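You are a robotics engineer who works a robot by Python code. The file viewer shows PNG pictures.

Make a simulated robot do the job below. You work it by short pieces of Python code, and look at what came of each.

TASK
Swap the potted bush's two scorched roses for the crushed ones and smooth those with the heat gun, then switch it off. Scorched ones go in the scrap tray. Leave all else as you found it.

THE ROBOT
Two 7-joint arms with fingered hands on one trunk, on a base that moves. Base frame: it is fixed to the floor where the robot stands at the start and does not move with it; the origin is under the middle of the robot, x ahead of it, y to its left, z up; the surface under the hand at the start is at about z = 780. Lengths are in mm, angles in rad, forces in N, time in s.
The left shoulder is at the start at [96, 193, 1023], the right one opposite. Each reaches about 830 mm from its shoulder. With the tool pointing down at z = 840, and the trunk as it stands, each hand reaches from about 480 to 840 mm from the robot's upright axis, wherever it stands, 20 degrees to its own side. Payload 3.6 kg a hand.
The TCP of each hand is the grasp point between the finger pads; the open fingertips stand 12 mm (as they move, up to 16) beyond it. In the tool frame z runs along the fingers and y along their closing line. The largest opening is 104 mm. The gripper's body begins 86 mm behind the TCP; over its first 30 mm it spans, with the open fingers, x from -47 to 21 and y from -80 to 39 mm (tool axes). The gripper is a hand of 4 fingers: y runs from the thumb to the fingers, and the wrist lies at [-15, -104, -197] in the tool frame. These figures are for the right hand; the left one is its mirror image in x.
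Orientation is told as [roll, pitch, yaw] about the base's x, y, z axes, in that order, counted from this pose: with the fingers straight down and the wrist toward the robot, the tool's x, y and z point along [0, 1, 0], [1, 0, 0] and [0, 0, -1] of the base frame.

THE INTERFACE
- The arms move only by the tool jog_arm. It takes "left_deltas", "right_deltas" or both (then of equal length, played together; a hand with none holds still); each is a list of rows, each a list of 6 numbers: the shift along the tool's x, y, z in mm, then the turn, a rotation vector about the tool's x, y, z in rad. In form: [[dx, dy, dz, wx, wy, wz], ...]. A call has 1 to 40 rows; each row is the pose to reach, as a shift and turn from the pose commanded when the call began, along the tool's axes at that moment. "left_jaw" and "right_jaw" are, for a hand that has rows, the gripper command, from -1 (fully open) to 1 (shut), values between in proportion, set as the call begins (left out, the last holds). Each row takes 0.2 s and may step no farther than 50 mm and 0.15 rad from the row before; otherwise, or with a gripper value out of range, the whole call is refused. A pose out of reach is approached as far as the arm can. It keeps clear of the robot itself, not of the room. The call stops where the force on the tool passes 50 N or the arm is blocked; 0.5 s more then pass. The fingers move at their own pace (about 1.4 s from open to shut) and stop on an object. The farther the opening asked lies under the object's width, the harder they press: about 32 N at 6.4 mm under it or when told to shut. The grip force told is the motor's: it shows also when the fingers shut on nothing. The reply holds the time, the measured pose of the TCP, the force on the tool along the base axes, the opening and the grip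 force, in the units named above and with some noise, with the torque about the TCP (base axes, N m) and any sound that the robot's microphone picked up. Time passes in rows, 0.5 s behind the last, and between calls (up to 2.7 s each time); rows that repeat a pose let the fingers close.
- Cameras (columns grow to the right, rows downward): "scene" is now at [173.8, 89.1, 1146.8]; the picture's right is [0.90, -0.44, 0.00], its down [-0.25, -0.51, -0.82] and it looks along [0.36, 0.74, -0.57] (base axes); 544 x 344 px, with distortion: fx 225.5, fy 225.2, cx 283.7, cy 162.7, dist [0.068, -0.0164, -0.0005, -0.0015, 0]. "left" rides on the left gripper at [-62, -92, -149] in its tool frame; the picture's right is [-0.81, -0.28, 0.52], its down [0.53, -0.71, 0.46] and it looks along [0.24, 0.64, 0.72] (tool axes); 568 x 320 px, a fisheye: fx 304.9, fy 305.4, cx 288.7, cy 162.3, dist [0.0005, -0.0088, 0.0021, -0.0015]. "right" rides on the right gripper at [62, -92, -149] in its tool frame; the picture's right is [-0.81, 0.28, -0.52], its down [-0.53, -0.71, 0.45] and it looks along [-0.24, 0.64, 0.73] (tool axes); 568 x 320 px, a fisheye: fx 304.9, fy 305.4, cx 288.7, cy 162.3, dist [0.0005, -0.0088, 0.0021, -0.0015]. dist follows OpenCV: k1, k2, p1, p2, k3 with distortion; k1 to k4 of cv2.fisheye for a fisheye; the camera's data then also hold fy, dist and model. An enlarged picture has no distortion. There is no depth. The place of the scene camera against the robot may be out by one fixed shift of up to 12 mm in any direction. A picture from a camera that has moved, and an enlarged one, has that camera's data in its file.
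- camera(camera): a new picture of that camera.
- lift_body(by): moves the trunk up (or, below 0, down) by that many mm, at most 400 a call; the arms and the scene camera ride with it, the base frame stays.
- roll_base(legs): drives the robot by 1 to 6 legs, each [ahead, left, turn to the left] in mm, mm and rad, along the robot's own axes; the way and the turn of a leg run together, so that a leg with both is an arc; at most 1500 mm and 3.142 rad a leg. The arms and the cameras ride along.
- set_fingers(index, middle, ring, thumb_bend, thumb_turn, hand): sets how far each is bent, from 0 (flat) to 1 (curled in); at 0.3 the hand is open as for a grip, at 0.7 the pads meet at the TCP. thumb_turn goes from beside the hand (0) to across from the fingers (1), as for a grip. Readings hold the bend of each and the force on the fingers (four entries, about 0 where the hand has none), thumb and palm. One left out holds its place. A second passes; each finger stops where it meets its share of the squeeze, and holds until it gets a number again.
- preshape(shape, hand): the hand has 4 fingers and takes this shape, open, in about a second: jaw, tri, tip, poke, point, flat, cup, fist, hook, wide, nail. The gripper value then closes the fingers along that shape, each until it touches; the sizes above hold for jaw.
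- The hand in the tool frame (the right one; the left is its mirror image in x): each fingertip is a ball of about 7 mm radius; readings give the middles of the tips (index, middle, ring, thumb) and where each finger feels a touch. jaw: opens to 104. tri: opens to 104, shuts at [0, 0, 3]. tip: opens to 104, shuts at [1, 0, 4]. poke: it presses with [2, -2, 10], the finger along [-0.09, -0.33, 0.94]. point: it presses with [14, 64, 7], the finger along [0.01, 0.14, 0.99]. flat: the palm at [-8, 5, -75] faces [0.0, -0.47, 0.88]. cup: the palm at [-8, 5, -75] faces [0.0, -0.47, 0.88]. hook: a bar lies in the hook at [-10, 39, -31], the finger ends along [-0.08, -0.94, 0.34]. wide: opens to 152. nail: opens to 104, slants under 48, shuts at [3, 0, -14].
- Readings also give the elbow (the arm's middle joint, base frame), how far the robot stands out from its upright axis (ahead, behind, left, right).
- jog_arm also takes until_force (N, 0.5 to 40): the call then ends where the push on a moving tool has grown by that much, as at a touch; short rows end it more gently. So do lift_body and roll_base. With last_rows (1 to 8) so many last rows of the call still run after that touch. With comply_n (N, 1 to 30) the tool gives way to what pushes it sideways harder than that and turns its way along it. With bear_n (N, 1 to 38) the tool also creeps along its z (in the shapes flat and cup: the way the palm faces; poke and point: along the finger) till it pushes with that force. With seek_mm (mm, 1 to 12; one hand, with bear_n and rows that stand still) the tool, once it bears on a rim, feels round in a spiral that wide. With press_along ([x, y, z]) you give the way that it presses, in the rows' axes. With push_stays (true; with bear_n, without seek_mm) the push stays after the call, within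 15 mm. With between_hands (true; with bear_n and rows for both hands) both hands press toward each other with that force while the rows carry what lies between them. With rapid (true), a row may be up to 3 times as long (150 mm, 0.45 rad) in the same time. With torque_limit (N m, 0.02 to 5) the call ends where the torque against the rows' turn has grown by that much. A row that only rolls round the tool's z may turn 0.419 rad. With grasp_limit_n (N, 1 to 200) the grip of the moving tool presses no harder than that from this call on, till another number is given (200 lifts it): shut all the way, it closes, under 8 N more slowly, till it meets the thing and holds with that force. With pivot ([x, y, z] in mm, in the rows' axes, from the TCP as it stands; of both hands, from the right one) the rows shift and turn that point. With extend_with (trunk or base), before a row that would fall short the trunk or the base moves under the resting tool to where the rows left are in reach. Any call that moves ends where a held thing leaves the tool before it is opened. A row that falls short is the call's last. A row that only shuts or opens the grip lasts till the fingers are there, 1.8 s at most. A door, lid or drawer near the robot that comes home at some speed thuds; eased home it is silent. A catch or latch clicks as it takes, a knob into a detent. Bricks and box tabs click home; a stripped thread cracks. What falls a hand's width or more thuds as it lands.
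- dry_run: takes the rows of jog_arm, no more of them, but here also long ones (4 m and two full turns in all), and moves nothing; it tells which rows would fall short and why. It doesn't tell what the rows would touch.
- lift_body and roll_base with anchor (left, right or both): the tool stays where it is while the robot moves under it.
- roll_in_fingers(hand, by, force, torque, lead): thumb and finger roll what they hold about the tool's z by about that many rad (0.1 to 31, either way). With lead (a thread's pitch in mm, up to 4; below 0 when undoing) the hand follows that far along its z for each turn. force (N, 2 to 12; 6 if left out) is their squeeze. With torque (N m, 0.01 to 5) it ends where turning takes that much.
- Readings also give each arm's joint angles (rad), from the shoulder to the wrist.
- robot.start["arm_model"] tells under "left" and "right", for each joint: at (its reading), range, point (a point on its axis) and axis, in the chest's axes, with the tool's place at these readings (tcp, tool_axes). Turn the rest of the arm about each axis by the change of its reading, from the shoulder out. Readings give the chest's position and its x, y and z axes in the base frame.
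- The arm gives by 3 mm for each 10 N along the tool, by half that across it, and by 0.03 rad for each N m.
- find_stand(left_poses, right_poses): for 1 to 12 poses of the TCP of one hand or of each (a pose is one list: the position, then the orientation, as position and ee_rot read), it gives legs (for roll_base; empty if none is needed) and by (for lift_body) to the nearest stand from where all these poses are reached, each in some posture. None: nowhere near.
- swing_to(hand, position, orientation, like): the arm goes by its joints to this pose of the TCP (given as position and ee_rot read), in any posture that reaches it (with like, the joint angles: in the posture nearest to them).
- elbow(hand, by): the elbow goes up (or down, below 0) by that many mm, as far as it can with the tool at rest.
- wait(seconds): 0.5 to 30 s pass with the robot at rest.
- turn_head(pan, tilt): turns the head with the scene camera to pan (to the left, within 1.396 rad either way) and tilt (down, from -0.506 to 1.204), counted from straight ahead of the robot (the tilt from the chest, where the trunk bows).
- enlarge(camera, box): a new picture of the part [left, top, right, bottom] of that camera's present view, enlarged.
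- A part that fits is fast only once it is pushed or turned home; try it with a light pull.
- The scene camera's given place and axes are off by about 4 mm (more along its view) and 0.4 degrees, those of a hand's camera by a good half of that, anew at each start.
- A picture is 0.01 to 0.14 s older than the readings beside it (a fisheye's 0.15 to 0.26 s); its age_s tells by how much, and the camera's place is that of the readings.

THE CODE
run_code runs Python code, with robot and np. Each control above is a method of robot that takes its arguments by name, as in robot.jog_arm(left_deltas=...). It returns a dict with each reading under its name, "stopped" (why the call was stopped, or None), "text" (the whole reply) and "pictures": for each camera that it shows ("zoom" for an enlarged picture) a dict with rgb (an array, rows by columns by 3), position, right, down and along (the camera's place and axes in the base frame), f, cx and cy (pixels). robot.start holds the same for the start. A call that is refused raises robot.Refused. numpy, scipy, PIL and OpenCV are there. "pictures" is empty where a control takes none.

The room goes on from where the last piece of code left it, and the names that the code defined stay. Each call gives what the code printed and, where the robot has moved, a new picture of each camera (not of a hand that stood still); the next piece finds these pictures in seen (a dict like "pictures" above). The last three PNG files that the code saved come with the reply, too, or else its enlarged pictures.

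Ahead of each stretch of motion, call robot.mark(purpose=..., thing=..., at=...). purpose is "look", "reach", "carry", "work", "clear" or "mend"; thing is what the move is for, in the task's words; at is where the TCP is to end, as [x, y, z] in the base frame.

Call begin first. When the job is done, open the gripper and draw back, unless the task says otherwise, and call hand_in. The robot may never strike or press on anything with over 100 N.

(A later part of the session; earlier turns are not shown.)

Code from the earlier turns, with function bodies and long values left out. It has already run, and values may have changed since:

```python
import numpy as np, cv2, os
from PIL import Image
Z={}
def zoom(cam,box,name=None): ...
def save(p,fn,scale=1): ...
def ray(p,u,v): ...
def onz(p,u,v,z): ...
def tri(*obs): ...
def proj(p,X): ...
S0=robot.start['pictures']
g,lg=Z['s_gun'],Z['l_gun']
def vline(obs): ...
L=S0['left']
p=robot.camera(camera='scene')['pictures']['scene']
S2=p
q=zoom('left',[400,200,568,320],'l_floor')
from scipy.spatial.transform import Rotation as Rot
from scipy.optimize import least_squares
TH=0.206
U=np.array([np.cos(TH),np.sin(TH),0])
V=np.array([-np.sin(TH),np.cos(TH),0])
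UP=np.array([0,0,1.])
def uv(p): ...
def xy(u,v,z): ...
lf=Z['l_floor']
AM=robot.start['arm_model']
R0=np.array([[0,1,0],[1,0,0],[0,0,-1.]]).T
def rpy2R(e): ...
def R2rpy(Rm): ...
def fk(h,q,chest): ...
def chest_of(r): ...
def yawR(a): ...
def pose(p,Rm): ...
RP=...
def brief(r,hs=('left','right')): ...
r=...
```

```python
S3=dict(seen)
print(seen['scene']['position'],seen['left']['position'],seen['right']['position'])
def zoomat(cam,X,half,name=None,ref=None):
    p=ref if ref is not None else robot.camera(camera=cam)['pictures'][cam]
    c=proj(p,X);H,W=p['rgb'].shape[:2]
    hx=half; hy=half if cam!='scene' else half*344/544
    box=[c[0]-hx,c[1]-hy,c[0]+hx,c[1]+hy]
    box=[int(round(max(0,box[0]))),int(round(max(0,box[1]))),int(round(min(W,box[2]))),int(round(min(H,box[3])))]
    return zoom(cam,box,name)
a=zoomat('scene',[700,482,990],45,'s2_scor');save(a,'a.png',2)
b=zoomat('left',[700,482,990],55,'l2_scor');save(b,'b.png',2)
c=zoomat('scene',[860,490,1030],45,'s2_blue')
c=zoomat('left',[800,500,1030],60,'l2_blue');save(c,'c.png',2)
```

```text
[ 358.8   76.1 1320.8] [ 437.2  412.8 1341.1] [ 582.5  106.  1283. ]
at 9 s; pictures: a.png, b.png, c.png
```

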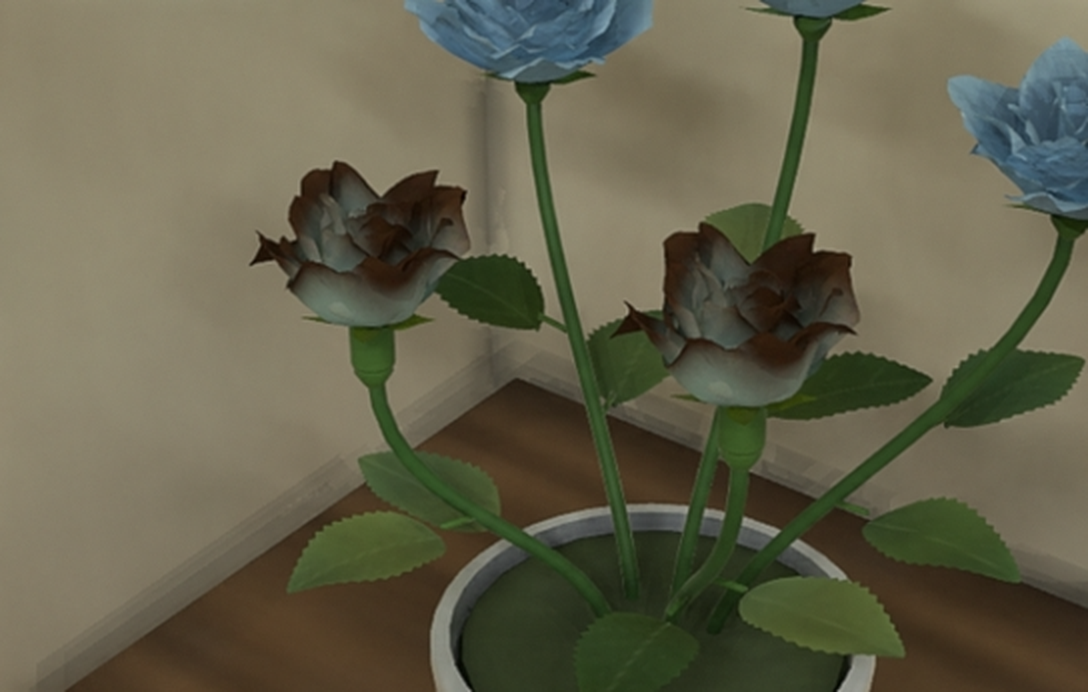

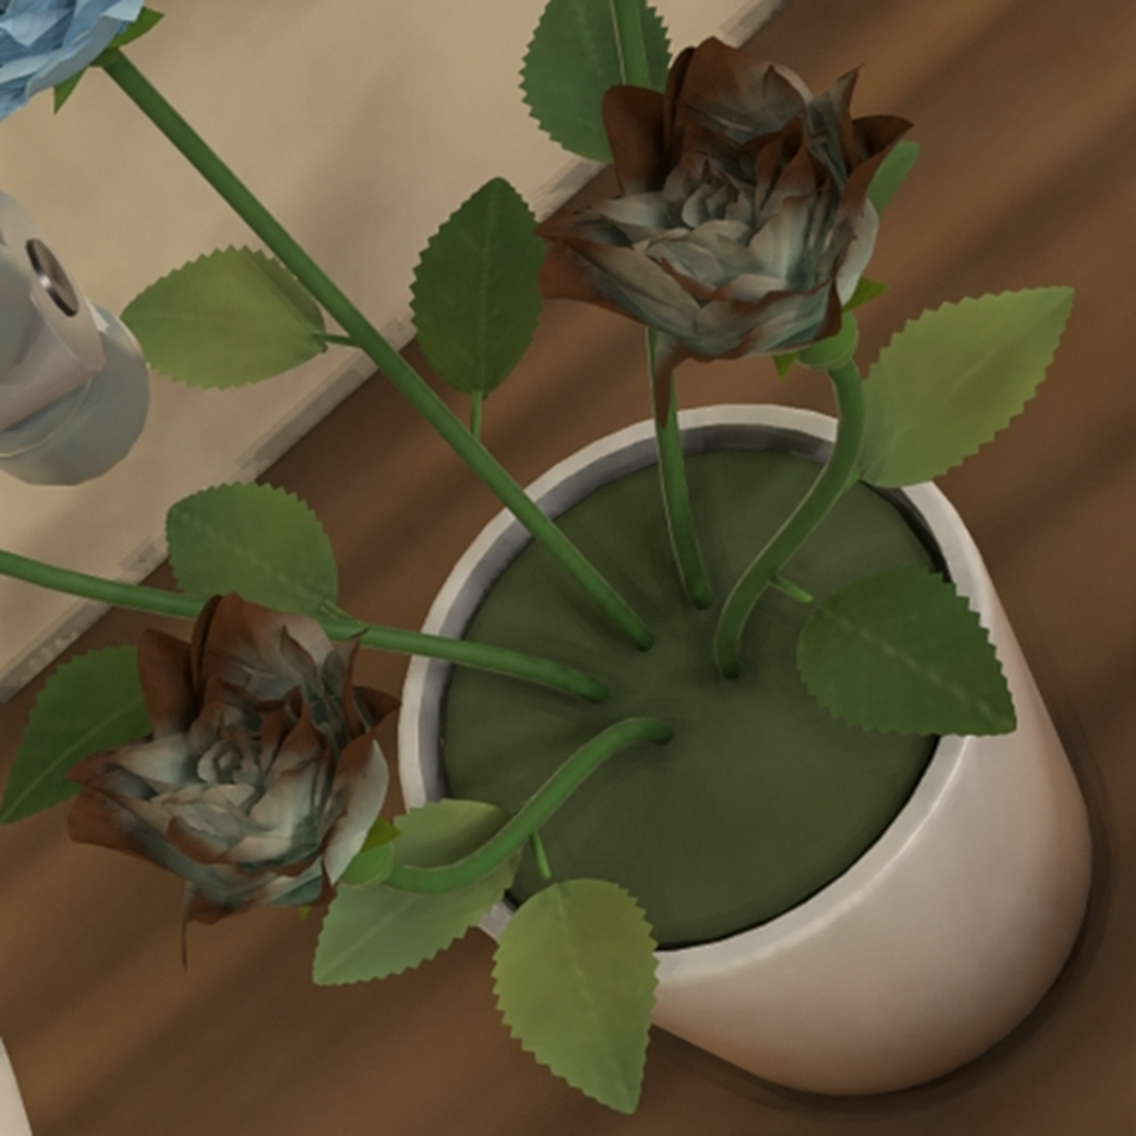

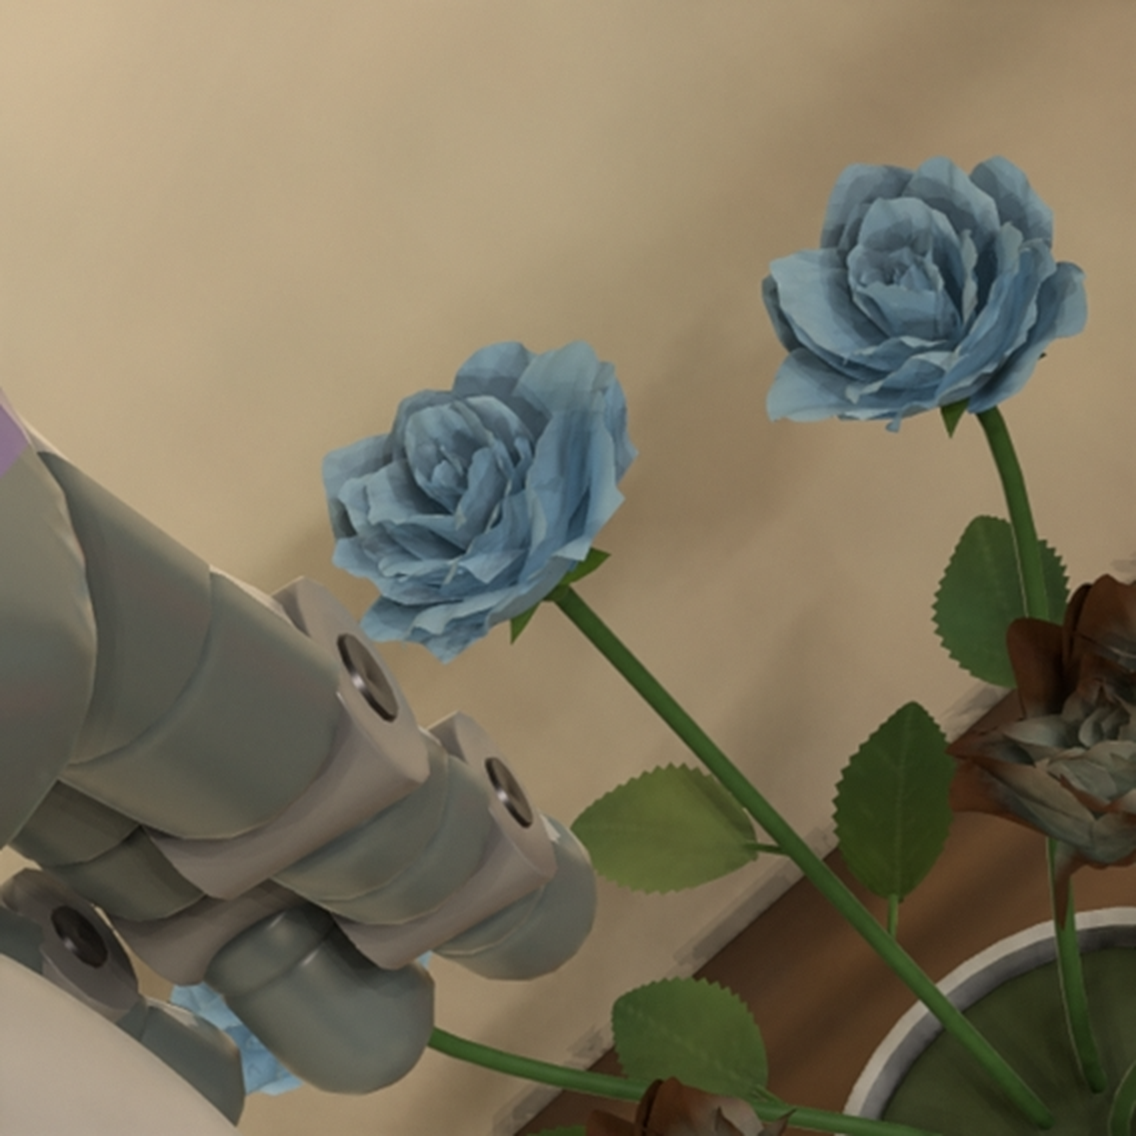

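```python
a=zoomat('scene',[845,115,825],45,'s2_cr');save(a,'a.png',2)
b=zoomat('right',[845,115,825],45,'r2_cr');save(b,'b.png',2)
c=zoomat('left',[845,115,825],45,'l2_cr');save(c,'c.png',2)
```

```text
at 9 s; pictures: a.png, b.png, c.png
```

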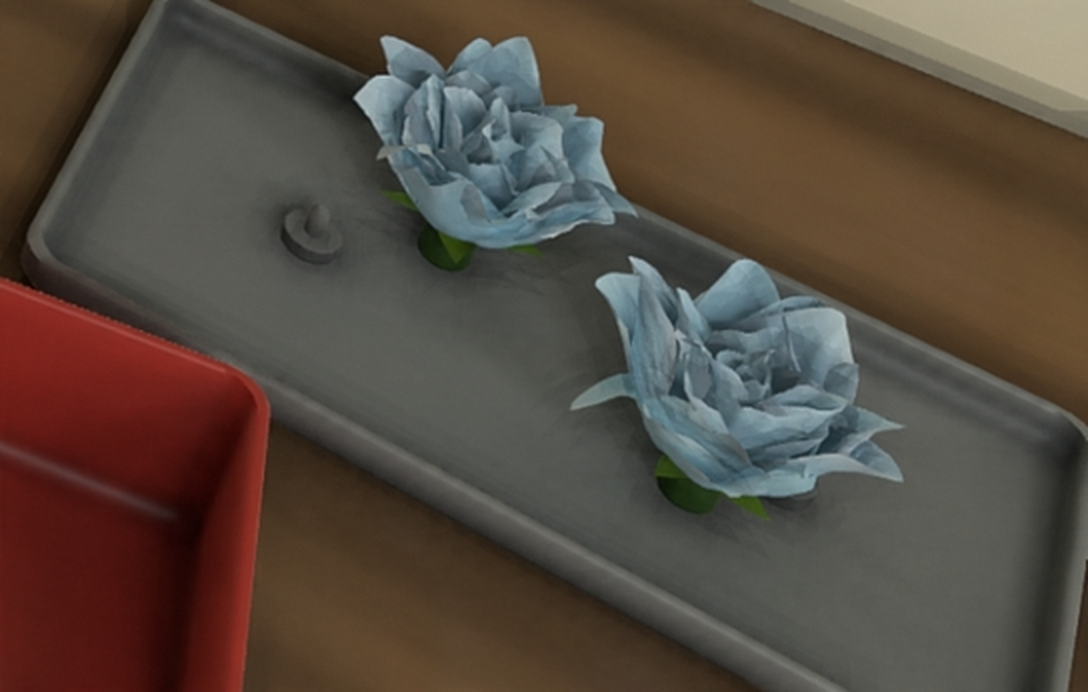

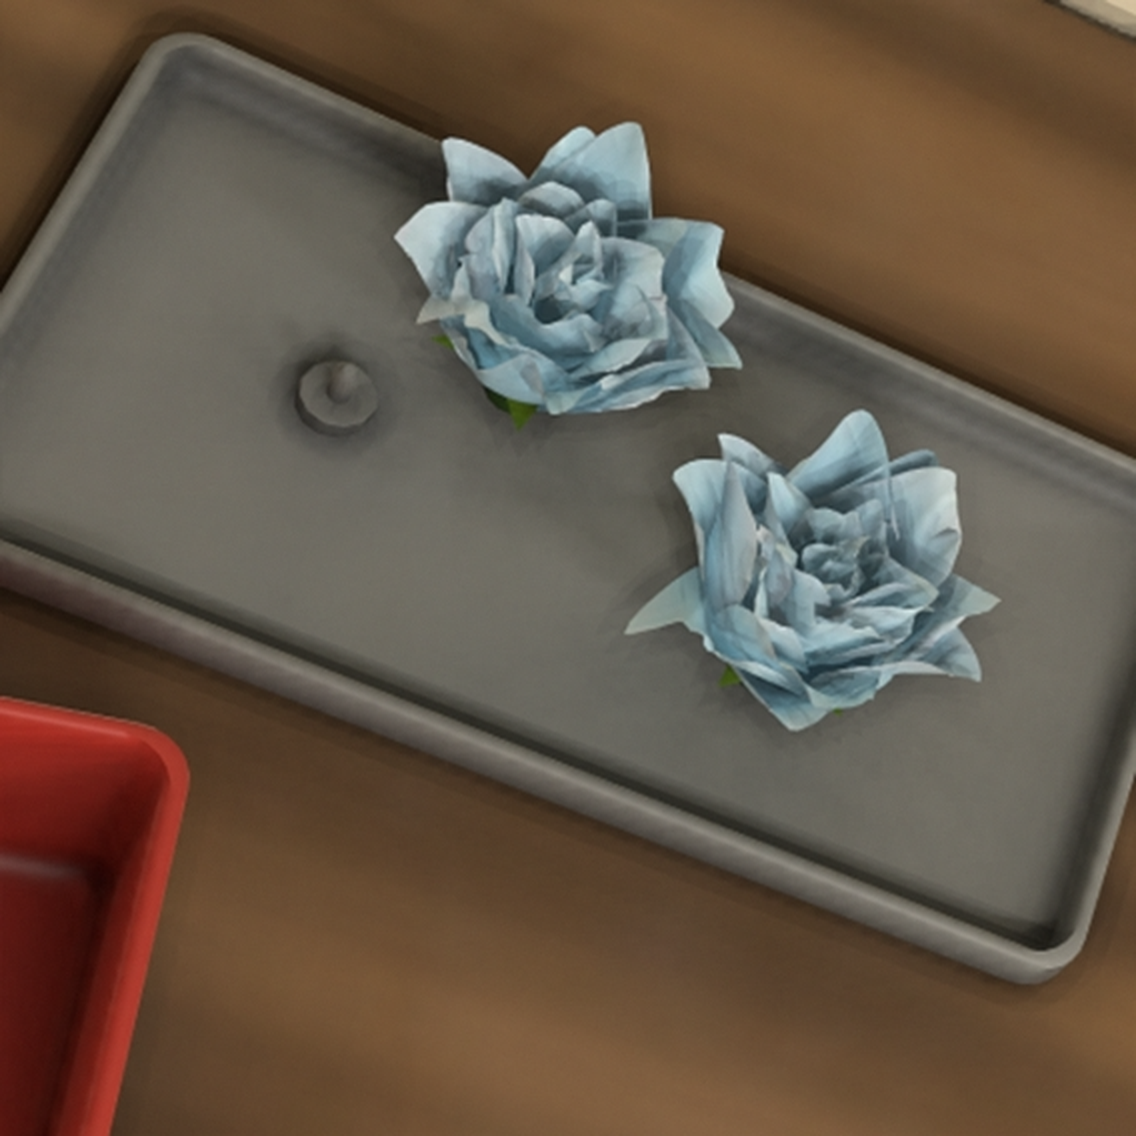

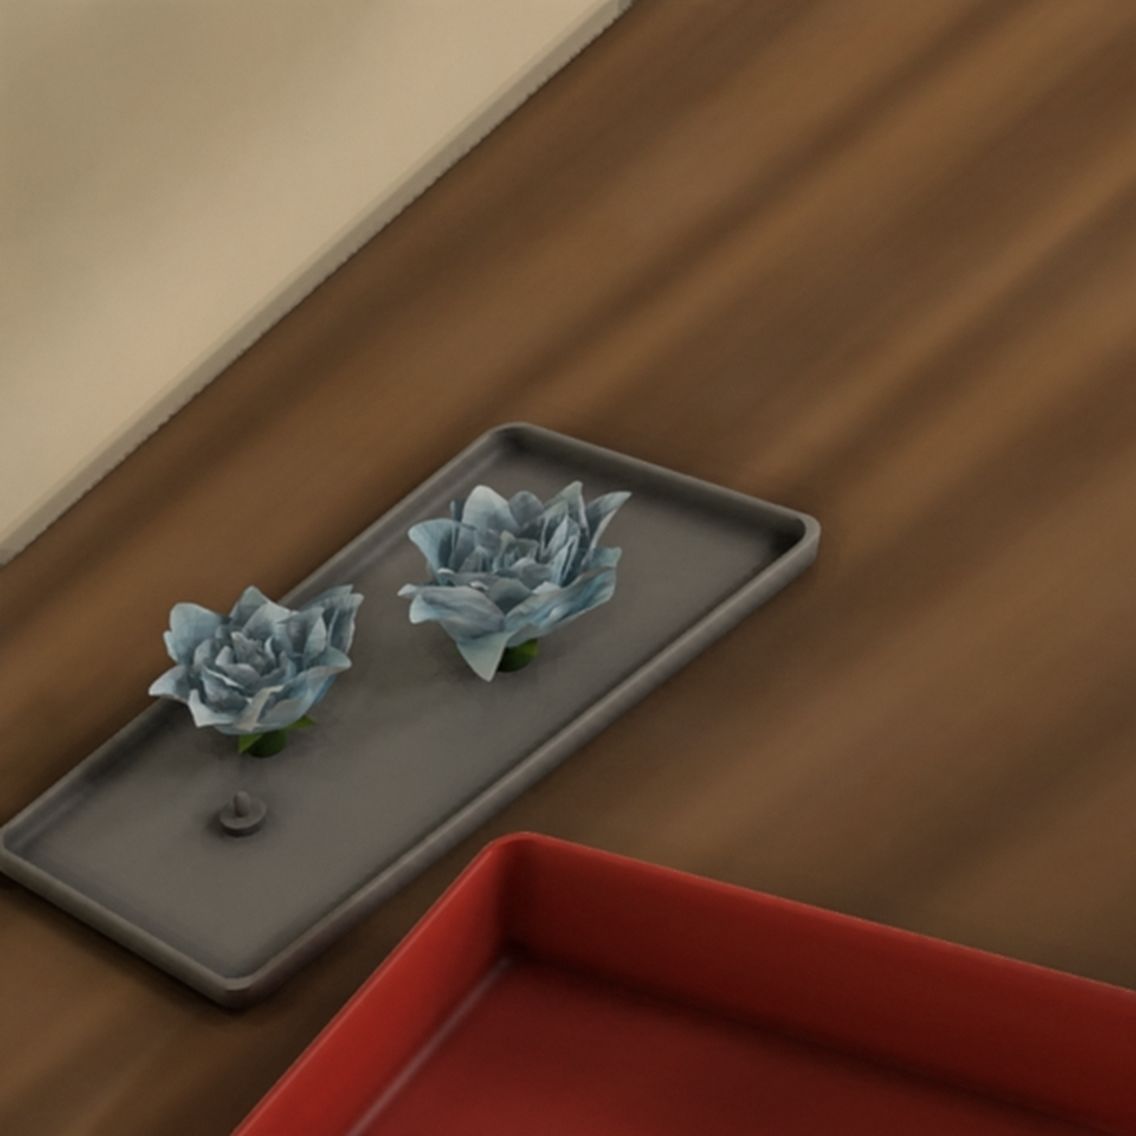

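```python
def h2(u,v): return ((u+0.5)/2-0.5,(v+0.5)/2-0.5)
OBS={
'pegdisc':[('s2_cr',h2(312,228)),('r2_cr',h2(337,394)),('l2_cr',h2(242,811)),('r_roses',(65,268))],
'pegtip':[('s2_cr',h2(320,205)),('r2_cr',h2(345,372)),('l2_cr',h2(240,793)),('r_roses',(77,243))],
'r1a':[('s2_cr',h2(355,97)),('r2_cr',h2(395,237)),('l2_cr',h2(150,692)),('r_roses',(122,140))],
'r2a':[('s2_cr',h2(571,408)),('r2_cr',h2(625,633)),('l2_cr',h2(489,681)),('r_roses',(259,393))],
'r2b':[('s2_cr',h2(904,426)),('r2_cr',h2(1000,601)),('l2_cr',h2(582,482)),('r_roses',(472,406))],
'r2c':[('s2_cr',h2(902,481)),('r2_cr',h2(980,681)),('l2_cr',h2(631,492)),('r_roses',(470,437))],
'leafA':[('s2_scor',h2(289,591)),('l2_scor',h2(315,980)),('l_bush',(292,400)),('s_scor',(34,302))],
'leafB':[('s2_scor',h2(903,656)),('l2_scor',h2(1013,733))],
'leaf3':[('s2_scor',h2(1020,582)),('l2_scor',h2(1073,287)),('l_bush',(495,168)),('s_scor',(489,336))],
'Atip':[('s2_scor',h2(250,264)),('l2_scor',h2(185,968)),('l_bush',(209,328)),('s_scor',(41,119))],
'Btip':[('s2_scor',h2(610,335)),('l2_scor',h2(663,428)),('l_bush',(337,150)),('s_scor',(297,128))],
'swO':[('s_gun',(205,166)),('l_gun',(331,408))],
'swI':[('s_gun',(217,157)),('l_gun',(309,379))],
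'Ajoint':[('s2_scor',h2(374,364)),('l_bush',(279,320)),('s_scor',(100,186))],
'Bjoint':[('s2_scor',h2(741,446)),('l_bush',(402,150)),('s_scor',(362,204))],
'hip1':[('s2_cr',h2(444,250)),('l2_cr',h2(268,742)),('r_roses',(159,293))],
'hip2':[('s2_cr',h2(686,490)),('l2_cr',h2(518,656)),('r_roses',(313,468))],
'c1':[('s2_cr',h2(497,143)),('r2_cr',h2(580,280)),('l2_cr',h2(247,655))],
'c2':[('s2_cr',h2(755,365)),('r2_cr',h2(845,555)),('l2_cr',h2(517,552))],
}
CAL={'s':np.zeros(6),'l':np.zeros(6),'r':np.zeros(6)}
def corr(p,c):
    Rm=np.array([p['right'],p['down'],p['along']],float).T
    u_,_,vt=np.linalg.svd(Rm);Rm=u_@vt
    q=dict(p);q['position']=np.array(p['position'])+Rm@c[:3]
    Rn=Rm@Rot.from_rotvec(c[3:]/1000).as_matrix()
    q['right'],q['down'],q['along']=Rn.T
    return q
def C(n): return corr(Z[n],CAL[n[0]])
def bundle(show=True):
    names=list(OBS)
    X0=np.array([tri(*[(C(n),*px) for n,px in OBS[k]])[0] for k in names])
    sig=np.r_[[6,6,7,5,5,5],[2,2,2.5,3,3,3],[2,2,2.5,3,3,3]]
    def res(x):
        cal={'s':x[0:6],'l':x[6:12],'r':x[12:18]};X=x[18:].reshape(-1,3);out=[x[:18]/sig]
        cams={}
        for k,Xk in zip(names,X):
            for n,px in OBS[k]:
                if n not in cams: cams[n]=corr(Z[n],cal[n[0]])
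                p=cams[n];d=np.linalg.norm(Xk-p['position'])
                out.append((proj(p,Xk)-px)/p['f']*d/0.8)
        return np.concatenate(out)
    s_=least_squares(res,np.r_[CAL['s'],CAL['l'],CAL['r'],X0.ravel()],loss='soft_l1')
    x=s_.x;CAL.update({'s':x[0:6],'l':x[6:12],'r':x[12:18]})
    P={}
    for k in names:
        P[k],e=tri(*[(C(n),*px) for n,px in OBS[k]])
        if show: print(k,P[k],e)
    print(CAL);return P
P=bundle()
```

```text
pegdisc [868.2 165.8 789.5] [0.2, 0.1, 0.4, 0.4]
pegtip [867.6 166.  797.7] [0.1, 0.2, 0.4, 0.4]
r1a [888.  170.8 817.2] [3.6, 6.0, 10.8, 1.4]
r2a [846.7 108.8 808.1] [0.0, 0.2, 0.2, 0.1]
r2b [875.2  62.9 824.6] [0.4, 1.1, 0.9, 0.2]
r2c [861.2  59.7 825.4] [0.3, 0.2, 0.2, 0.2]
leafA [697.6 559.7 905.1] [25.0, 15.0, 12.8, 3.3]
leafB [728.4 427.3 896.3] [34.5, 34.5]
leaf3 [756.6 392.7 929. ] [15.8, 14.7, 7.8, 6.0]
Atip [674.8 555.1 988.5] [0.3, 0.5, 0.8, 0.5]
Btip [ 700.3  454.7 1003.7] [0.2, 0.7, 0.5, 0.3]
swO [401.5 511.1 826.8] [0.0, 0.0]
swI [412.7 513.3 830.2] [0.1, 0.1]
Ajoint [692.5 531.7 963. ] [0.4, 0.9, 0.4]
Bjoint [717.9 431.2 978.3] [0.1, 0.6, 0.5]
hip1 [887.6 144.4 786.7] [0.2, 0.3, 0.4]
hip2 [864.3  87.1 787.9] [0.1, 0.3, 0.3]
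c1 [892.3 144.4 818. ] [0.3, 0.8, 0.7]
c2 [866.8  87.2 825.6] [0.1, 1.3, 1.4]
{'s': array([-0.7,  4.7,  4.7,  4.1,  4.2,  4. ]), 'l': array([ 0.9, -1.5,  1. ,  0.5,  0.4, -1. ]), 'r': array([-0.3, -0.4, -3.1,  1. , -0.2,  1.6])}
at 9 s; pictures: none, as the robot has not moved
```

```python
for k in ['leafA','leafB','leaf3']: OBS.pop(k)
OBS['r1a']=[o for o in OBS['r1a'] if o[0]!='l2_cr']
P=bundle()
def circ(c,rad,n=48): 
    t=np.linspace(0,2*np.pi,n+1);return np.array(c)+rad*np.c_[np.cos(t),np.sin(t),0*t]
def draw(n,curves,fn,scale=2,pts=()):
    p=C(n);im=cv2.resize(np.ascontiguousarray(p['rgb']).astype(np.uint8),None,fx=scale,fy=scale,interpolation=cv2.INTER_CUBIC)
    cols=[(255,0,0),(0,255,255),(255,255,0),(255,0,255)]
    for i,cu in enumerate(curves):
        q=np.array([(proj(p,x)+0.5)*scale-0.5 for x in cu])
        cv2.polylines(im,[np.round(q*8).astype(np.int32)],False,cols[i%4],1,cv2.LINE_AA,3)
    for x in pts:
        q=(proj(p,x)+0.5)*scale-0.5;cv2.drawMarker(im,tuple(int(round(a)) for a in q),(255,0,0),cv2.MARKER_CROSS,9,1)
    Image.fromarray(im).save(fn)
def rosecurves(b): 
    b=np.array(b);return [circ(b,5.5),circ(b+[0,0,15],5.5),circ(b+[0,0,28],21),circ(b+[0,0,42],25)]
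cv=rosecurves(P['Ajoint'])+rosecurves(P['Bjoint'])
draw('s_scor',cv,'a.png');draw('l2_scor',cv,'b.png')
cv=rosecurves([*P['hip1'][:2],785])+rosecurves([*P['hip2'][:2],785])
draw('r_roses',cv,'c.png')
```

```text
pegdisc [869.4 165.9 787.9] [0.2, 0.2, 0.4, 0.3]
pegtip [868.8 166.1 796.2] [0.1, 0.3, 0.5, 0.2]
r1a [879.  169.5 820.4] [0.2, 0.1, 0.2]
r2a [847.9 108.8 806.7] [0.1, 0.0, 0.1, 0.1]
r2b [876.4  62.9 823.3] [0.3, 0.9, 0.8, 0.3]
r2c [862.4  59.6 824.2] [0.1, 0.1, 0.2, 0.2]
Atip [674.9 556.2 988.2] [0.5, 0.4, 1.1, 0.7]
Btip [ 700.7  455.7 1003.4] [0.2, 0.6, 0.8, 0.4]
swO [401.7 512.1 826.5] [0.1, 0.1]
swI [412.8 514.3 829.9] [0.0, 0.0]
Ajoint [692.7 532.7 962.6] [0.3, 0.6, 0.4]
Bjoint [718.4 432.2 977.9] [0.1, 0.5, 0.5]
hip1 [889.  144.6 785.1] [0.4, 0.3, 0.5]
hip2 [865.7  87.  786.3] [0.2, 0.3, 0.3]
c1 [893.6 144.5 816.5] [0.3, 1.0, 0.9]
c2 [868.   87.2 824.4] [0.2, 1.1, 1.4]
{'s': array([0.8, 2.1, 3.8, 0.1, 1.1, 4.5]), 'l': array([ 0.3, -0.7,  1.1,  0.8,  0.1, -1.4]), 'r': array([-0.5, -0.5, -1.8,  1. , -0.5,  1.4])}
at 9 s; pictures: a.png, b.png, c.png
```

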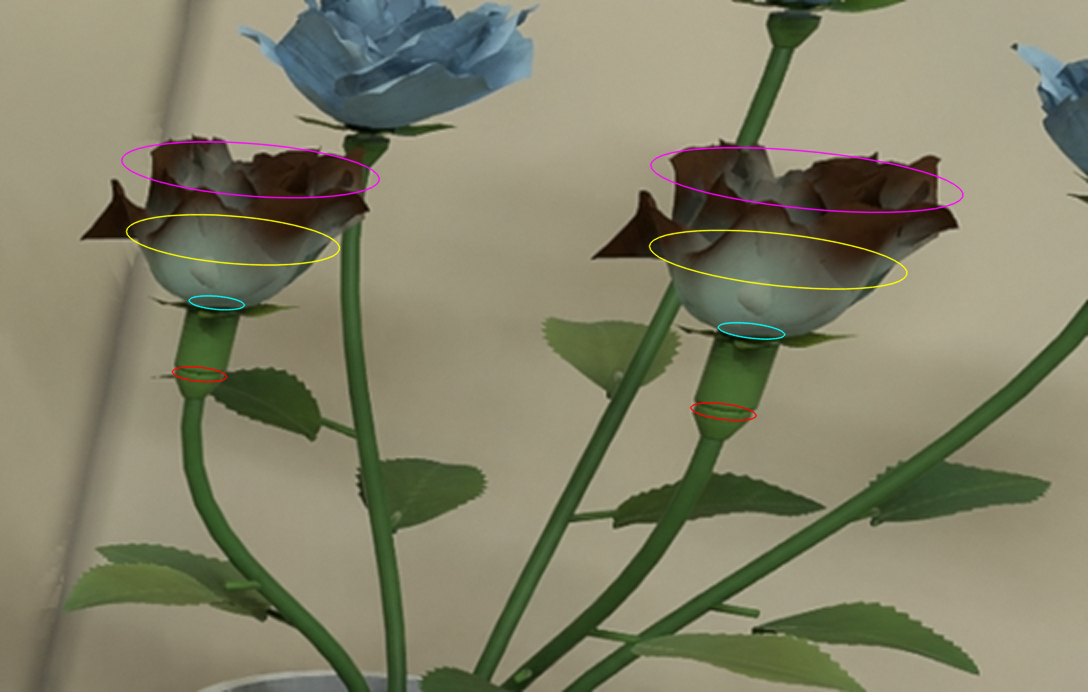

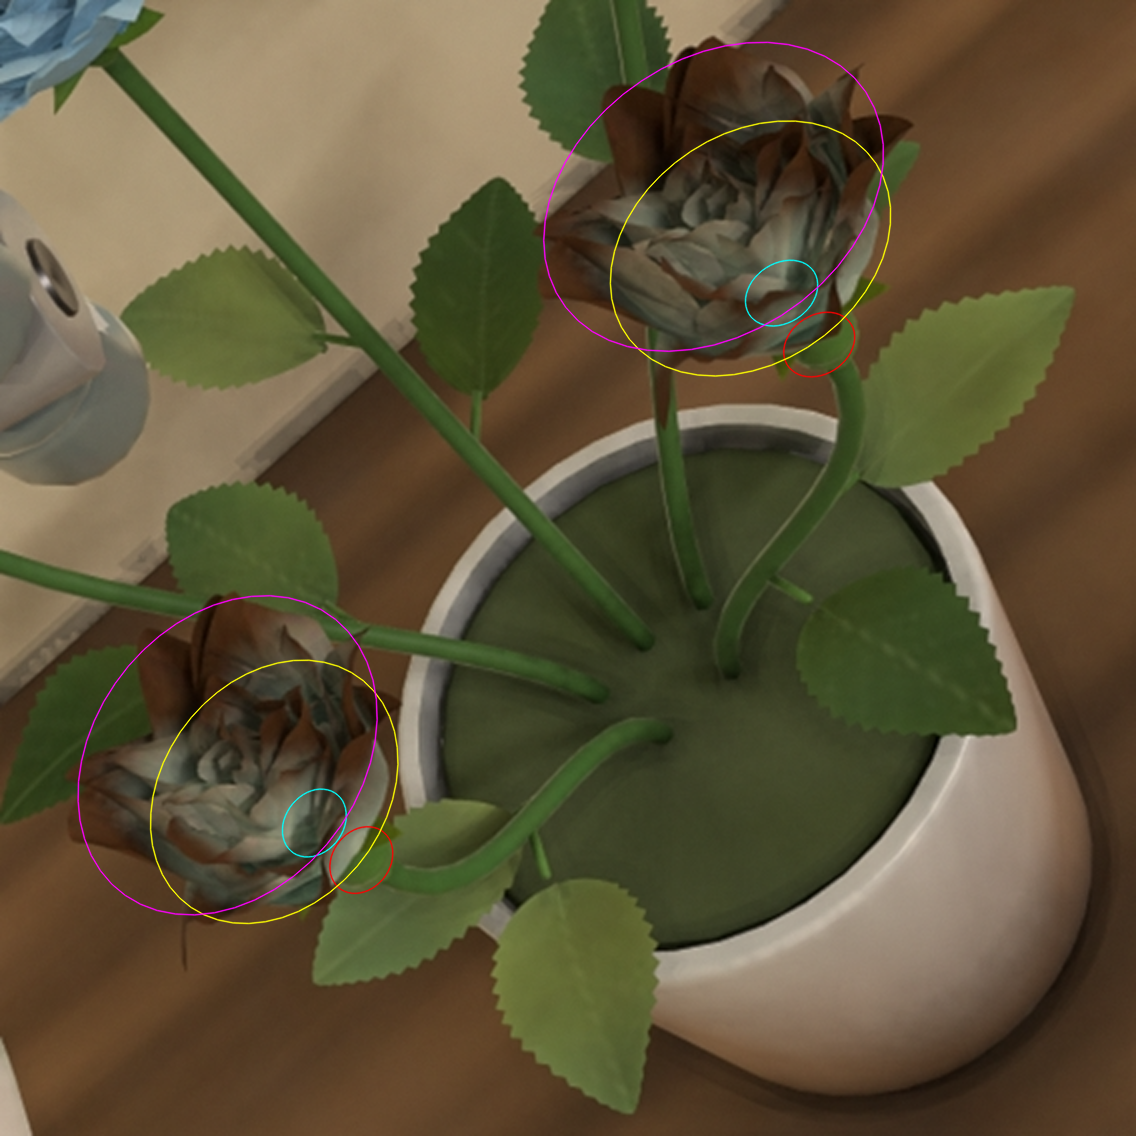

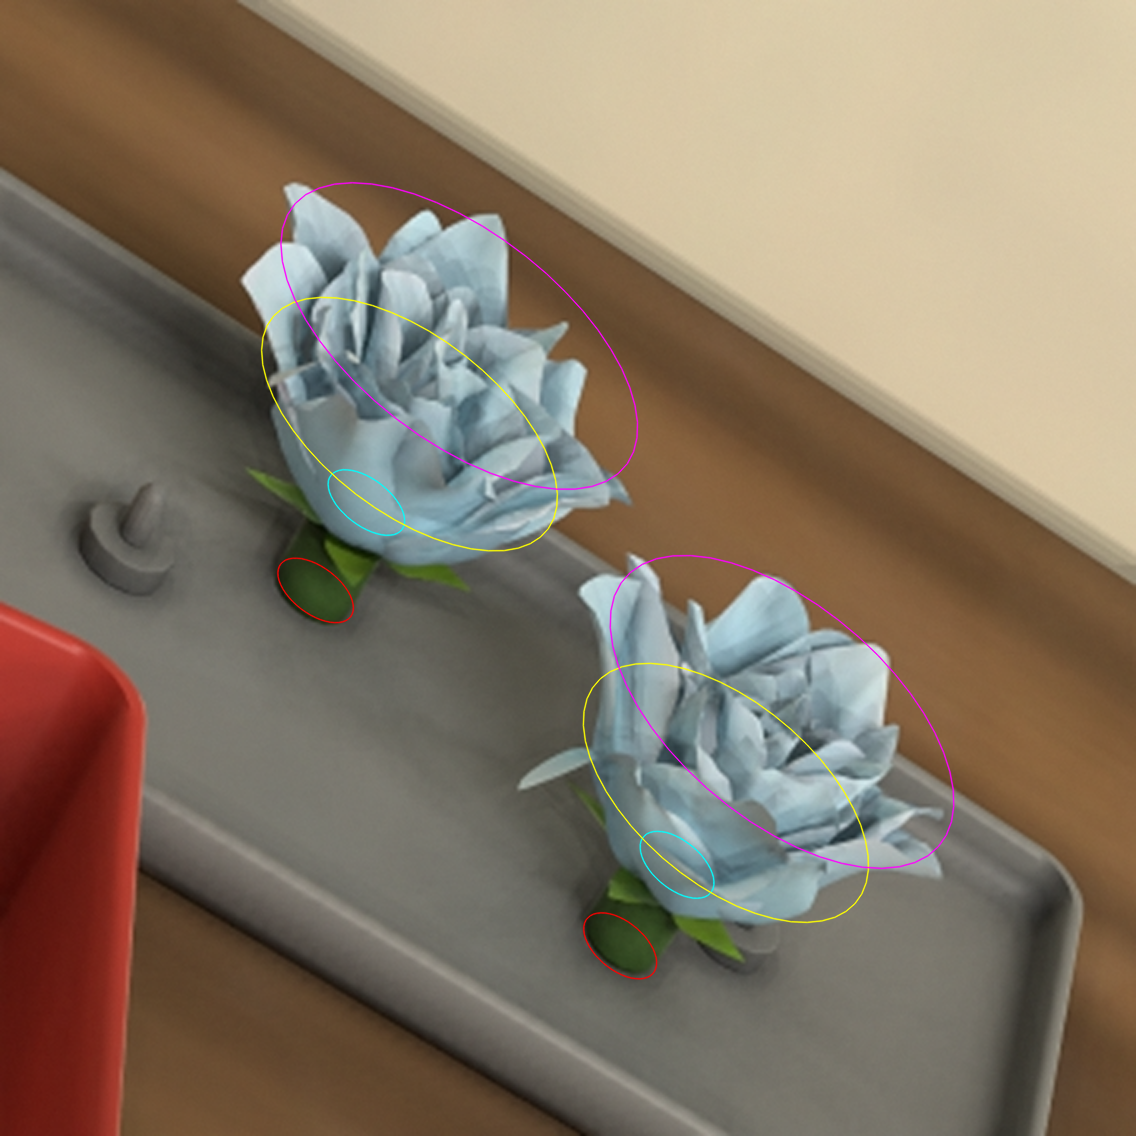

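```python
last=r
def cur(h,r=None):
    r=r or last
    return np.array(r[h+'_position'],float),rpy2R(r[h+'_ee_rot'])
CAMT={'left':(np.array([-62,-92,-149.]),None),'right':(np.array([62,-92,-149.]),None)}
for h in CAMT:
    p_,R_=cur(h,robot.start);pc=S0[h]
    CAMT[h]=(R_.T@(pc['position']-p_),R_.T@np.array([pc['right'],pc['down'],pc['along']]).T)
def camat(h,p,Rm):
    q=dict(S0[h]);q['position']=p+Rm@CAMT[h][0];q['right'],q['down'],q['along']=(Rm@CAMT[h][1]).T;return q
def ik(h,p,Rm,q0,chest,w=1.0):
    lo,hi=np.array(AM[h]['range']).T
    def res(q):
        t_,R_,_,_=fk(h,q,chest)
        return np.r_[(t_-p),200*Rot.from_matrix(R_@Rm.T).as_rotvec(),w*(q-q0)]
    s_=least_squares(res,np.clip(q0,lo+1e-3,hi-1e-3),bounds=(lo,hi))
    return s_.x,np.linalg.norm(s_.fun[:6])
ch=chest_of(last)
for yaw,pit,rol in [(45,-38,0),(60,-40,0),(50,-30,20),(40,-25,30),(70,-45,0),(30,-20,35)]:
    Rm=rpy2R(np.radians([rol,pit,yaw]))
    p=np.array([640,-260,1010.])-Rm@CAMT['right'][0]
    c=camat('right',p,Rm)
    q,e=ik('right',p,Rm,np.array(last['right_joint angles']),ch)
    print(yaw,pit,rol,'tcp',p,'A',proj(c,P['Ajoint']),'above',proj(c,P['Ajoint']+[0,0,150]),'cr',proj(c,P['hip1']),'q',np.round(q,2).tolist(),round(e,1),'elbow',fk('right',q,ch)[2][3],'wrist',fk('right',q,ch)[2][5])
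for nm,p,yaw in [('A',[692.7,532.7,990],72),('B',[718.4,432.2,1006],42),('scrap',[650,168,840],20),('c1',[889,144.6,813],-20),('c2',[866,87,813],-20)]:
    q,e=ik('left',np.array(p),yawR(np.radians(yaw)),np.array(last['left_joint angles']),ch);pts=fk('left',q,ch)[2]
    print(nm,np.round(q,2).tolist(),round(e,1),'elbow',pts[3],uv(pts[3]),'reach',np.linalg.norm(pts[5]-pts[1]))
```

```text
45 -38 0 tcp [ 796.6 -186.   948.8] A [ 60.2 -21.6] above [ 97.5 -76.9] cr [127.6 156.1] q [1.89, 1.13, -1.84, 1.68, -2.68, -0.23, -2.21] 0.0 elbow [ 426.5 -462.4 1153.9] wrist [ 663.1 -340.6 1040. ]
60 -40 0 tcp [ 773.1 -146.2  954.5] A [123.6  24.5] above [158.7 -26.9] cr [184.8 202.3] q [1.98, 1.04, -1.97, 1.6, -2.82, -0.5, -2.1] 0.0 elbow [ 449.1 -449.  1163.9] wrist [ 682.6 -332.8 1038.5]
50 -30 20 tcp [ 744.9 -141.2  917.2] A [137.   29.6] above [154.3 -28.6] cr [246.2 178.3] q [2.09, 0.95, -2.21, 1.53, -2.83, -0.59, -1.78] 0.0 elbow [ 471.2 -432.9 1179.6] wrist [ 691.3 -331.9 1021.1]
40 -25 30 tcp [ 738.9 -146.   905.3] A [109.6  39.3] above [115.4 -21.2] cr [245.8 163. ] q [1.81, 1.12, -1.79, 1.89, -1.57, 0.11, -3.0] 59.5 elbow [ 426.8 -460.7 1142.6] wrist [ 627.9 -283.7 1032.9]
70 -45 0 tcp [ 752.7 -120.9  969.1] A [154.1  74.2] above [188.   24.5] cr [212.8 252.3] q [1.94, 1.01, -1.93, 1.55, -2.86, -0.69, -2.09] 0.0 elbow [ 458.3 -441.6 1157.5] wrist [ 693.8 -326.4 1034.8]
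30 -20 35 tcp [ 741.1 -158.4  895.2] A [68.2 47. ] above [ 65.6 -14.5] cr [221.6 147.5] q [1.27, 1.09, -1.09, 1.82, -1.57, 0.42, -3.0] 44.6 elbow [ 399.9 -456.9 1077.7] wrist [ 638.8 -300.7 1029.2]
A [1.03, 0.9, -0.01, 1.65, 0.27, -1.92, 1.02] 0.0 elbow [ 398.8  436.1 1036.8] [ 479.6  345.3 1036.8] reach 449.7388212554465
B [1.04, 0.83, -0.04, 1.87, 0.44, -1.88, 0.76] 0.0 elbow [ 408.9  421.8 1023.7] [ 486.5  329.3 1023.7] reach 404.57886371844245
scrap [0.63, 0.39, -0.43, 2.23, -0.05, -1.76, 0.83] 0.0 elbow [342.9 299.4 900. ] [396.9 223.  900. ] reach 317.61057983585965
c1 [1.25, 0.14, -0.26, 1.0, 0.42, -1.12, -0.23] 0.0 elbow [509.4 227.5 986.7] [545.2 118.5 986.7] reach 554.8233586258866
c2 [1.18, 0.08, -0.34, 1.15, 0.33, -1.17, -0.07] 0.0 elbow [495.5 208.1 968.8] [527.6 102.4 968.8] reach 535.9339831944958
at 9 s; pictures: none, as the robot has not moved
```

```python
from scipy.spatial.transform import Slerp
CMD={h:(cur(h)[0],yawR(0.0)) for h in ('left','right')}
def smoothpath(ps,Rs,blend=40):
    # dense path through waypoints with rounded corners
    ps=[np.array(p,float) for p in ps];n=len(ps)
    seg=[max(np.linalg.norm(ps[i+1]-ps[i]),300*Rot.from_matrix(Rs[i].T@Rs[i+1]).magnitude(),1e-3) for i in range(n-1)]
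    s=np.r_[0,np.cumsum(seg)];sl=Slerp(s,Rot.from_matrix(np.array(Rs)))
    t=np.linspace(0,s[-1],400)
    Pp=np.array([np.interp(t,s,[p[k] for p in ps]) for k in range(3)]).T
    if n>2 and blend>0:
        k=max(1,int(blend/s[-1]*400/2));k=min(k,150)
        ext=np.r_[2*Pp[0]-Pp[k:0:-1],Pp,2*Pp[-1]-Pp[-2:-k-2:-1]]
        Pp=np.array([np.convolve(ext[:,j],np.ones(2*k+1)/(2*k+1),'valid') for j in range(3)]).T
    return t,Pp,sl
def ease(n,e=0.25):
    x=(np.arange(n)+0.5)/n;v=np.minimum(1,np.minimum(x,1-x)/e+0.15);c=np.cumsum(v);return c/c[-1]
def plan(h,wps,n=None,vmax=42,wmax=0.125,blend=40,hold=0):
    p0,R0_=CMD[h]
    ps=[p0]+[np.array(w[0],float) for w in wps];Rs=[R0_]
    for w in wps: Rs.append(w[1] if w[1] is not None else Rs[-1])
    t,Pp,sl=smoothpath(ps,Rs,blend)
    def samp(n):
        tt=np.clip(ease(n)*t[-1],0,t[-1])
        return np.array([np.interp(tt,t,Pp[:,k]) for k in range(3)]).T,sl(tt).as_matrix()
    if n is None:
        for n in range(1,41):
            pp,RR=samp(n);a=np.r_[[p0],pp];b=np.r_[[R0_],RR]
            if np.linalg.norm(np.diff(a,axis=0),axis=1).max()<=vmax and max(Rot.from_matrix(b[i].T@b[i+1]).magnitude() for i in range(n))<=wmax: break
    pp,RR=samp(n)
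    pp=list(pp)+[pp[-1]]*hold;RR=list(RR)+[RR[-1]]*hold
    return pp,RR
def rows_of(h,pp,RR):
    p0,R0_=CMD[h]
    return [[float(x) for x in np.r_[R0_.T@(p-p0),Rot.from_matrix(R0_.T@Rm).as_rotvec()]] for p,Rm in zip(pp,RR)]
def go(left=None,right=None,dry=False,vmax=42,wmax=0.125,blend=40,hold=0,n=None,show=True,**kw):
    global last
    W={h:w for h,w in (('left',left),('right',right)) if w is not None}
    if n is None: n=max(len(plan(h,w,None,vmax,wmax,blend)[0]) for h,w in W.items())
    PL={h:plan(h,w,n,vmax,wmax,blend,hold) for h,w in W.items()}
    args={h+'_deltas':rows_of(h,*PL[h]) for h in W}
    if dry:
        d=robot.dry_run(**args);print(n,'rows;',d['text']);return d
    r=robot.jog_arm(**args,**kw);last=r
    for h in W:
        pm,Rm=cur(h,r)
        if r['stopped'] is None and not any(k in kw for k in ('bear_n','comply_n')) and np.linalg.norm(pm-PL[h][0][-1])<8: CMD[h]=(PL[h][0][-1],PL[h][1][-1])
        else:
            CMD[h]=(pm,PL[h][1][-1] if Rot.from_matrix(Rm.T@PL[h][1][-1]).magnitude()<0.02 else Rm);print('resync',h)
    if show: brief(r,tuple(W))
    return r
RA=yawR(np.radians(72))
for rpy in [(0,-48,62),(0,-45,70),(-10,-55,75)]:
    Rr=rpy2R(np.radians(rpy));pr=np.array([610,-270,1030.])-Rr@CAMT['right'][0]
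    c=camat('right',pr,Rr);print(rpy,pr,proj(c,P['Ajoint']),proj(c,P['Bjoint']+[0,0,100]),proj(c,P['hip1']),proj(c,P['hip2']))
    go(left=[([680,528,1105],RA),([692.7,532.7,1045],RA)],right=[(pr,Rr)],dry=True)
```

```text
(0, -48, 62) [ 741.9 -146.2  998. ] [114.9  77.3] [154.4  44.7] [179.7 254.6] [178.6 272.3]
15 rows; every row is in reach
left fingertips at the last pose, as now bent (base frame): [[716.0, 586.0, 1041.0], [700.0, 592.0, 1040.0], [684.0, 598.0, 1044.0], [674.0, 476.0, 1042.0]]
right fingertips at the last pose, as now bent (base frame): [[755.0, -107.0, 1040.0], [771.0, -114.0, 1040.0], [785.0, -125.0, 1043.0], [724.0, -180.0, 953.0]]
(0, -45, 70) [ 722.7 -130.9  989.1] [159.4  86.5] [198.6  55. ] [220.1 262.2] [218.  279.6]
15 rows; every row is in reach
left fingertips at the last pose, as now bent (base frame): [[716.0, 586.0, 1041.0], [700.0, 592.0, 1040.0], [684.0, 598.0, 1044.0], [674.0, 476.0, 1042.0]]
right fingertips at the last pose, as now bent (base frame): [[731.0, -88.0, 1029.0], [748.0, -93.0, 1029.0], [763.0, -101.0, 1031.0], [709.0, -169.0, 947.0]]
(-10, -55, 75) [ 732.8 -133.4 1026.2] [118.1 114.8] [159.8  87.1] [167.6 299. ] [165.1 316.5]
15 rows; every row is in reach
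left fingertips at the last pose, as now bent (base frame): [[716.0, 586.0, 1041.0], [700.0, 592.0, 1040.0], [684.0, 598.0, 1044.0], [674.0, 476.0, 1042.0]]
right fingertips at the last pose, as now bent (base frame): [[736.0, -97.0, 1072.0], [753.0, -102.0, 1074.0], [767.0, -112.0, 1078.0], [724.0, -165.0, 977.0]]
at 9 s; pictures: scene
```

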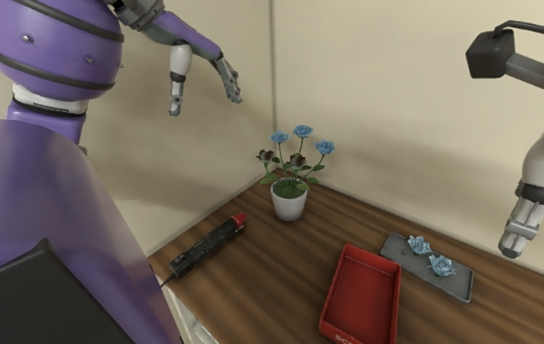

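```python
robot.mark(purpose='reach',thing='scorched rose',at=[692.7,532.7,1045])
r=robot.preshape(shape='tri',hand='left');print(r['left_fingertips'],r['left_bend'])
Rr=rpy2R(np.radians((0,-45,68)));pr=np.array([610,-270,1030.])-Rr@CAMT['right'][0]
r=go(left=[([680,528,1105],RA),([692.7,532.7,1045],RA)],right=[(pr,Rr)],left_jaw=-0.35)
print(r['left_fingertips'],r['left_bend'],r['chest position'])
```

```text
[[-8.0, 58.6, 3.7], [9.4, 59.0, 4.0], [24.5, -7.1, -51.6], [0.4, -58.9, 2.0]] [0.31, 0.3, 0.93, 0.3, 0.97]
t 14.3 stopped None
left pos [692.7, 531.7, 1044.2] rot [0.003, -0.001, 1.256] F [0.2, 1.3, 0.7] M [0.03, -0.01, -0.01] open 69.4 grip 0.0
   q [-0.2, 1.92, 0.57, 1.63, 1.19, -1.43, 1.6] elbow [363.9, 481.2, 1273.7] uv [ 454.6  396.6 1273.7]
right pos [727.2, -135.4, 989.9] rot [0.0, -0.79, 1.191] F [0.6, -0.6, -0.1] M [0.03, 0.0, 0.02] open 103.7 grip 0.1
   q [2.19, 1.07, -2.23, 1.7, -2.64, -0.68, -2.26] elbow [439.6, -455.5, 1198.5] uv [ 337.1 -535.8 1198.5]
  >> left joints allow a turn about the tool's z of: [2.443, -1.571]
  >> right joints allow a turn about the tool's z of: [0.524, -1.047]
[[-8.5, 41.8, 4.4], [8.6, 41.5, 3.8], [25.3, -7.2, -55.4], [0.8, -43.2, 2.5]] [0.43, 0.43, 0.95, 0.44, 0.99] [251.1, 0.3, 1199.9]
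at 14 s; pictures: scene, right, left
```

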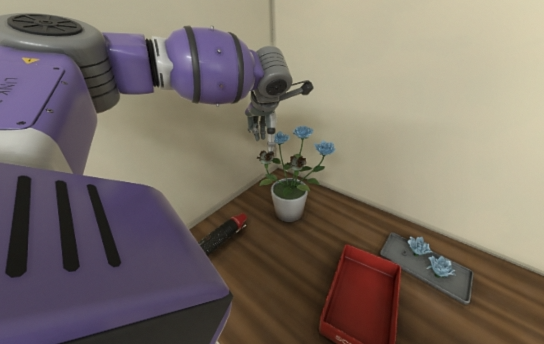

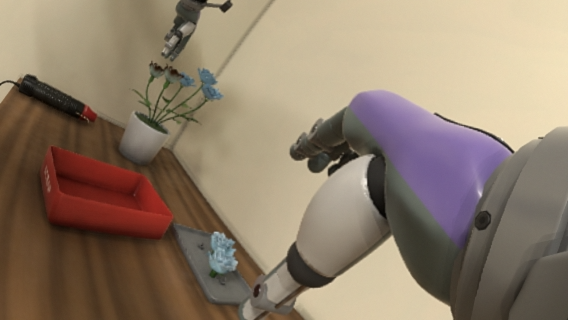

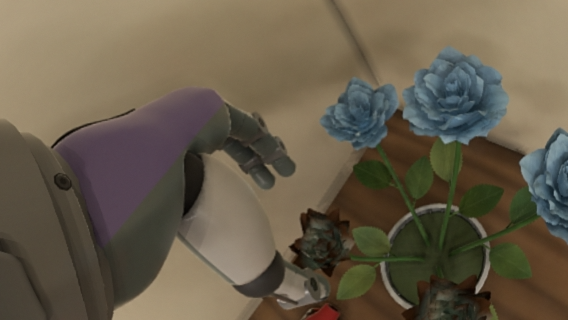

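```python
def tipsW(h='left',r=None):
    r=r or last;p,Rm=cur(h,r);return np.array([p+Rm@np.array(t_) for t_ in r[h+'_fingertips']])
T=tipsW();print(T)
def sphere(n,c,rad):
    p=C(n);d=c-p['position'];d/=np.linalg.norm(d);a=np.cross(d,[0,0,1.]);a/=np.linalg.norm(a);b=np.cross(d,a)
    t_=np.linspace(0,2*np.pi,33);return c+rad*(np.outer(np.cos(t_),a)+np.outer(np.sin(t_),b))
zoomat('scene',[693,532,1010],45,'s3_A');zoomat('right',[700,532,1010],45,'r3_A');zoomat('left',[693,532,1015],80,'l3_A')
for n,fn in (('s3_A','a.png'),('r3_A','b.png'),('l3_A','c.png')):
    draw(n,rosecurves(P['Ajoint'])+[sphere(n,T[i],7) for i in (0,1,3)],fn)
```

```text
[[ 713.7  568.8 1039.8]
 [ 697.4  573.8 1040.5]
 [ 666.6  532.6 1099.7]
 [ 678.6  490.9 1041.7]]
at 14 s; pictures: a.png, b.png, c.png
```

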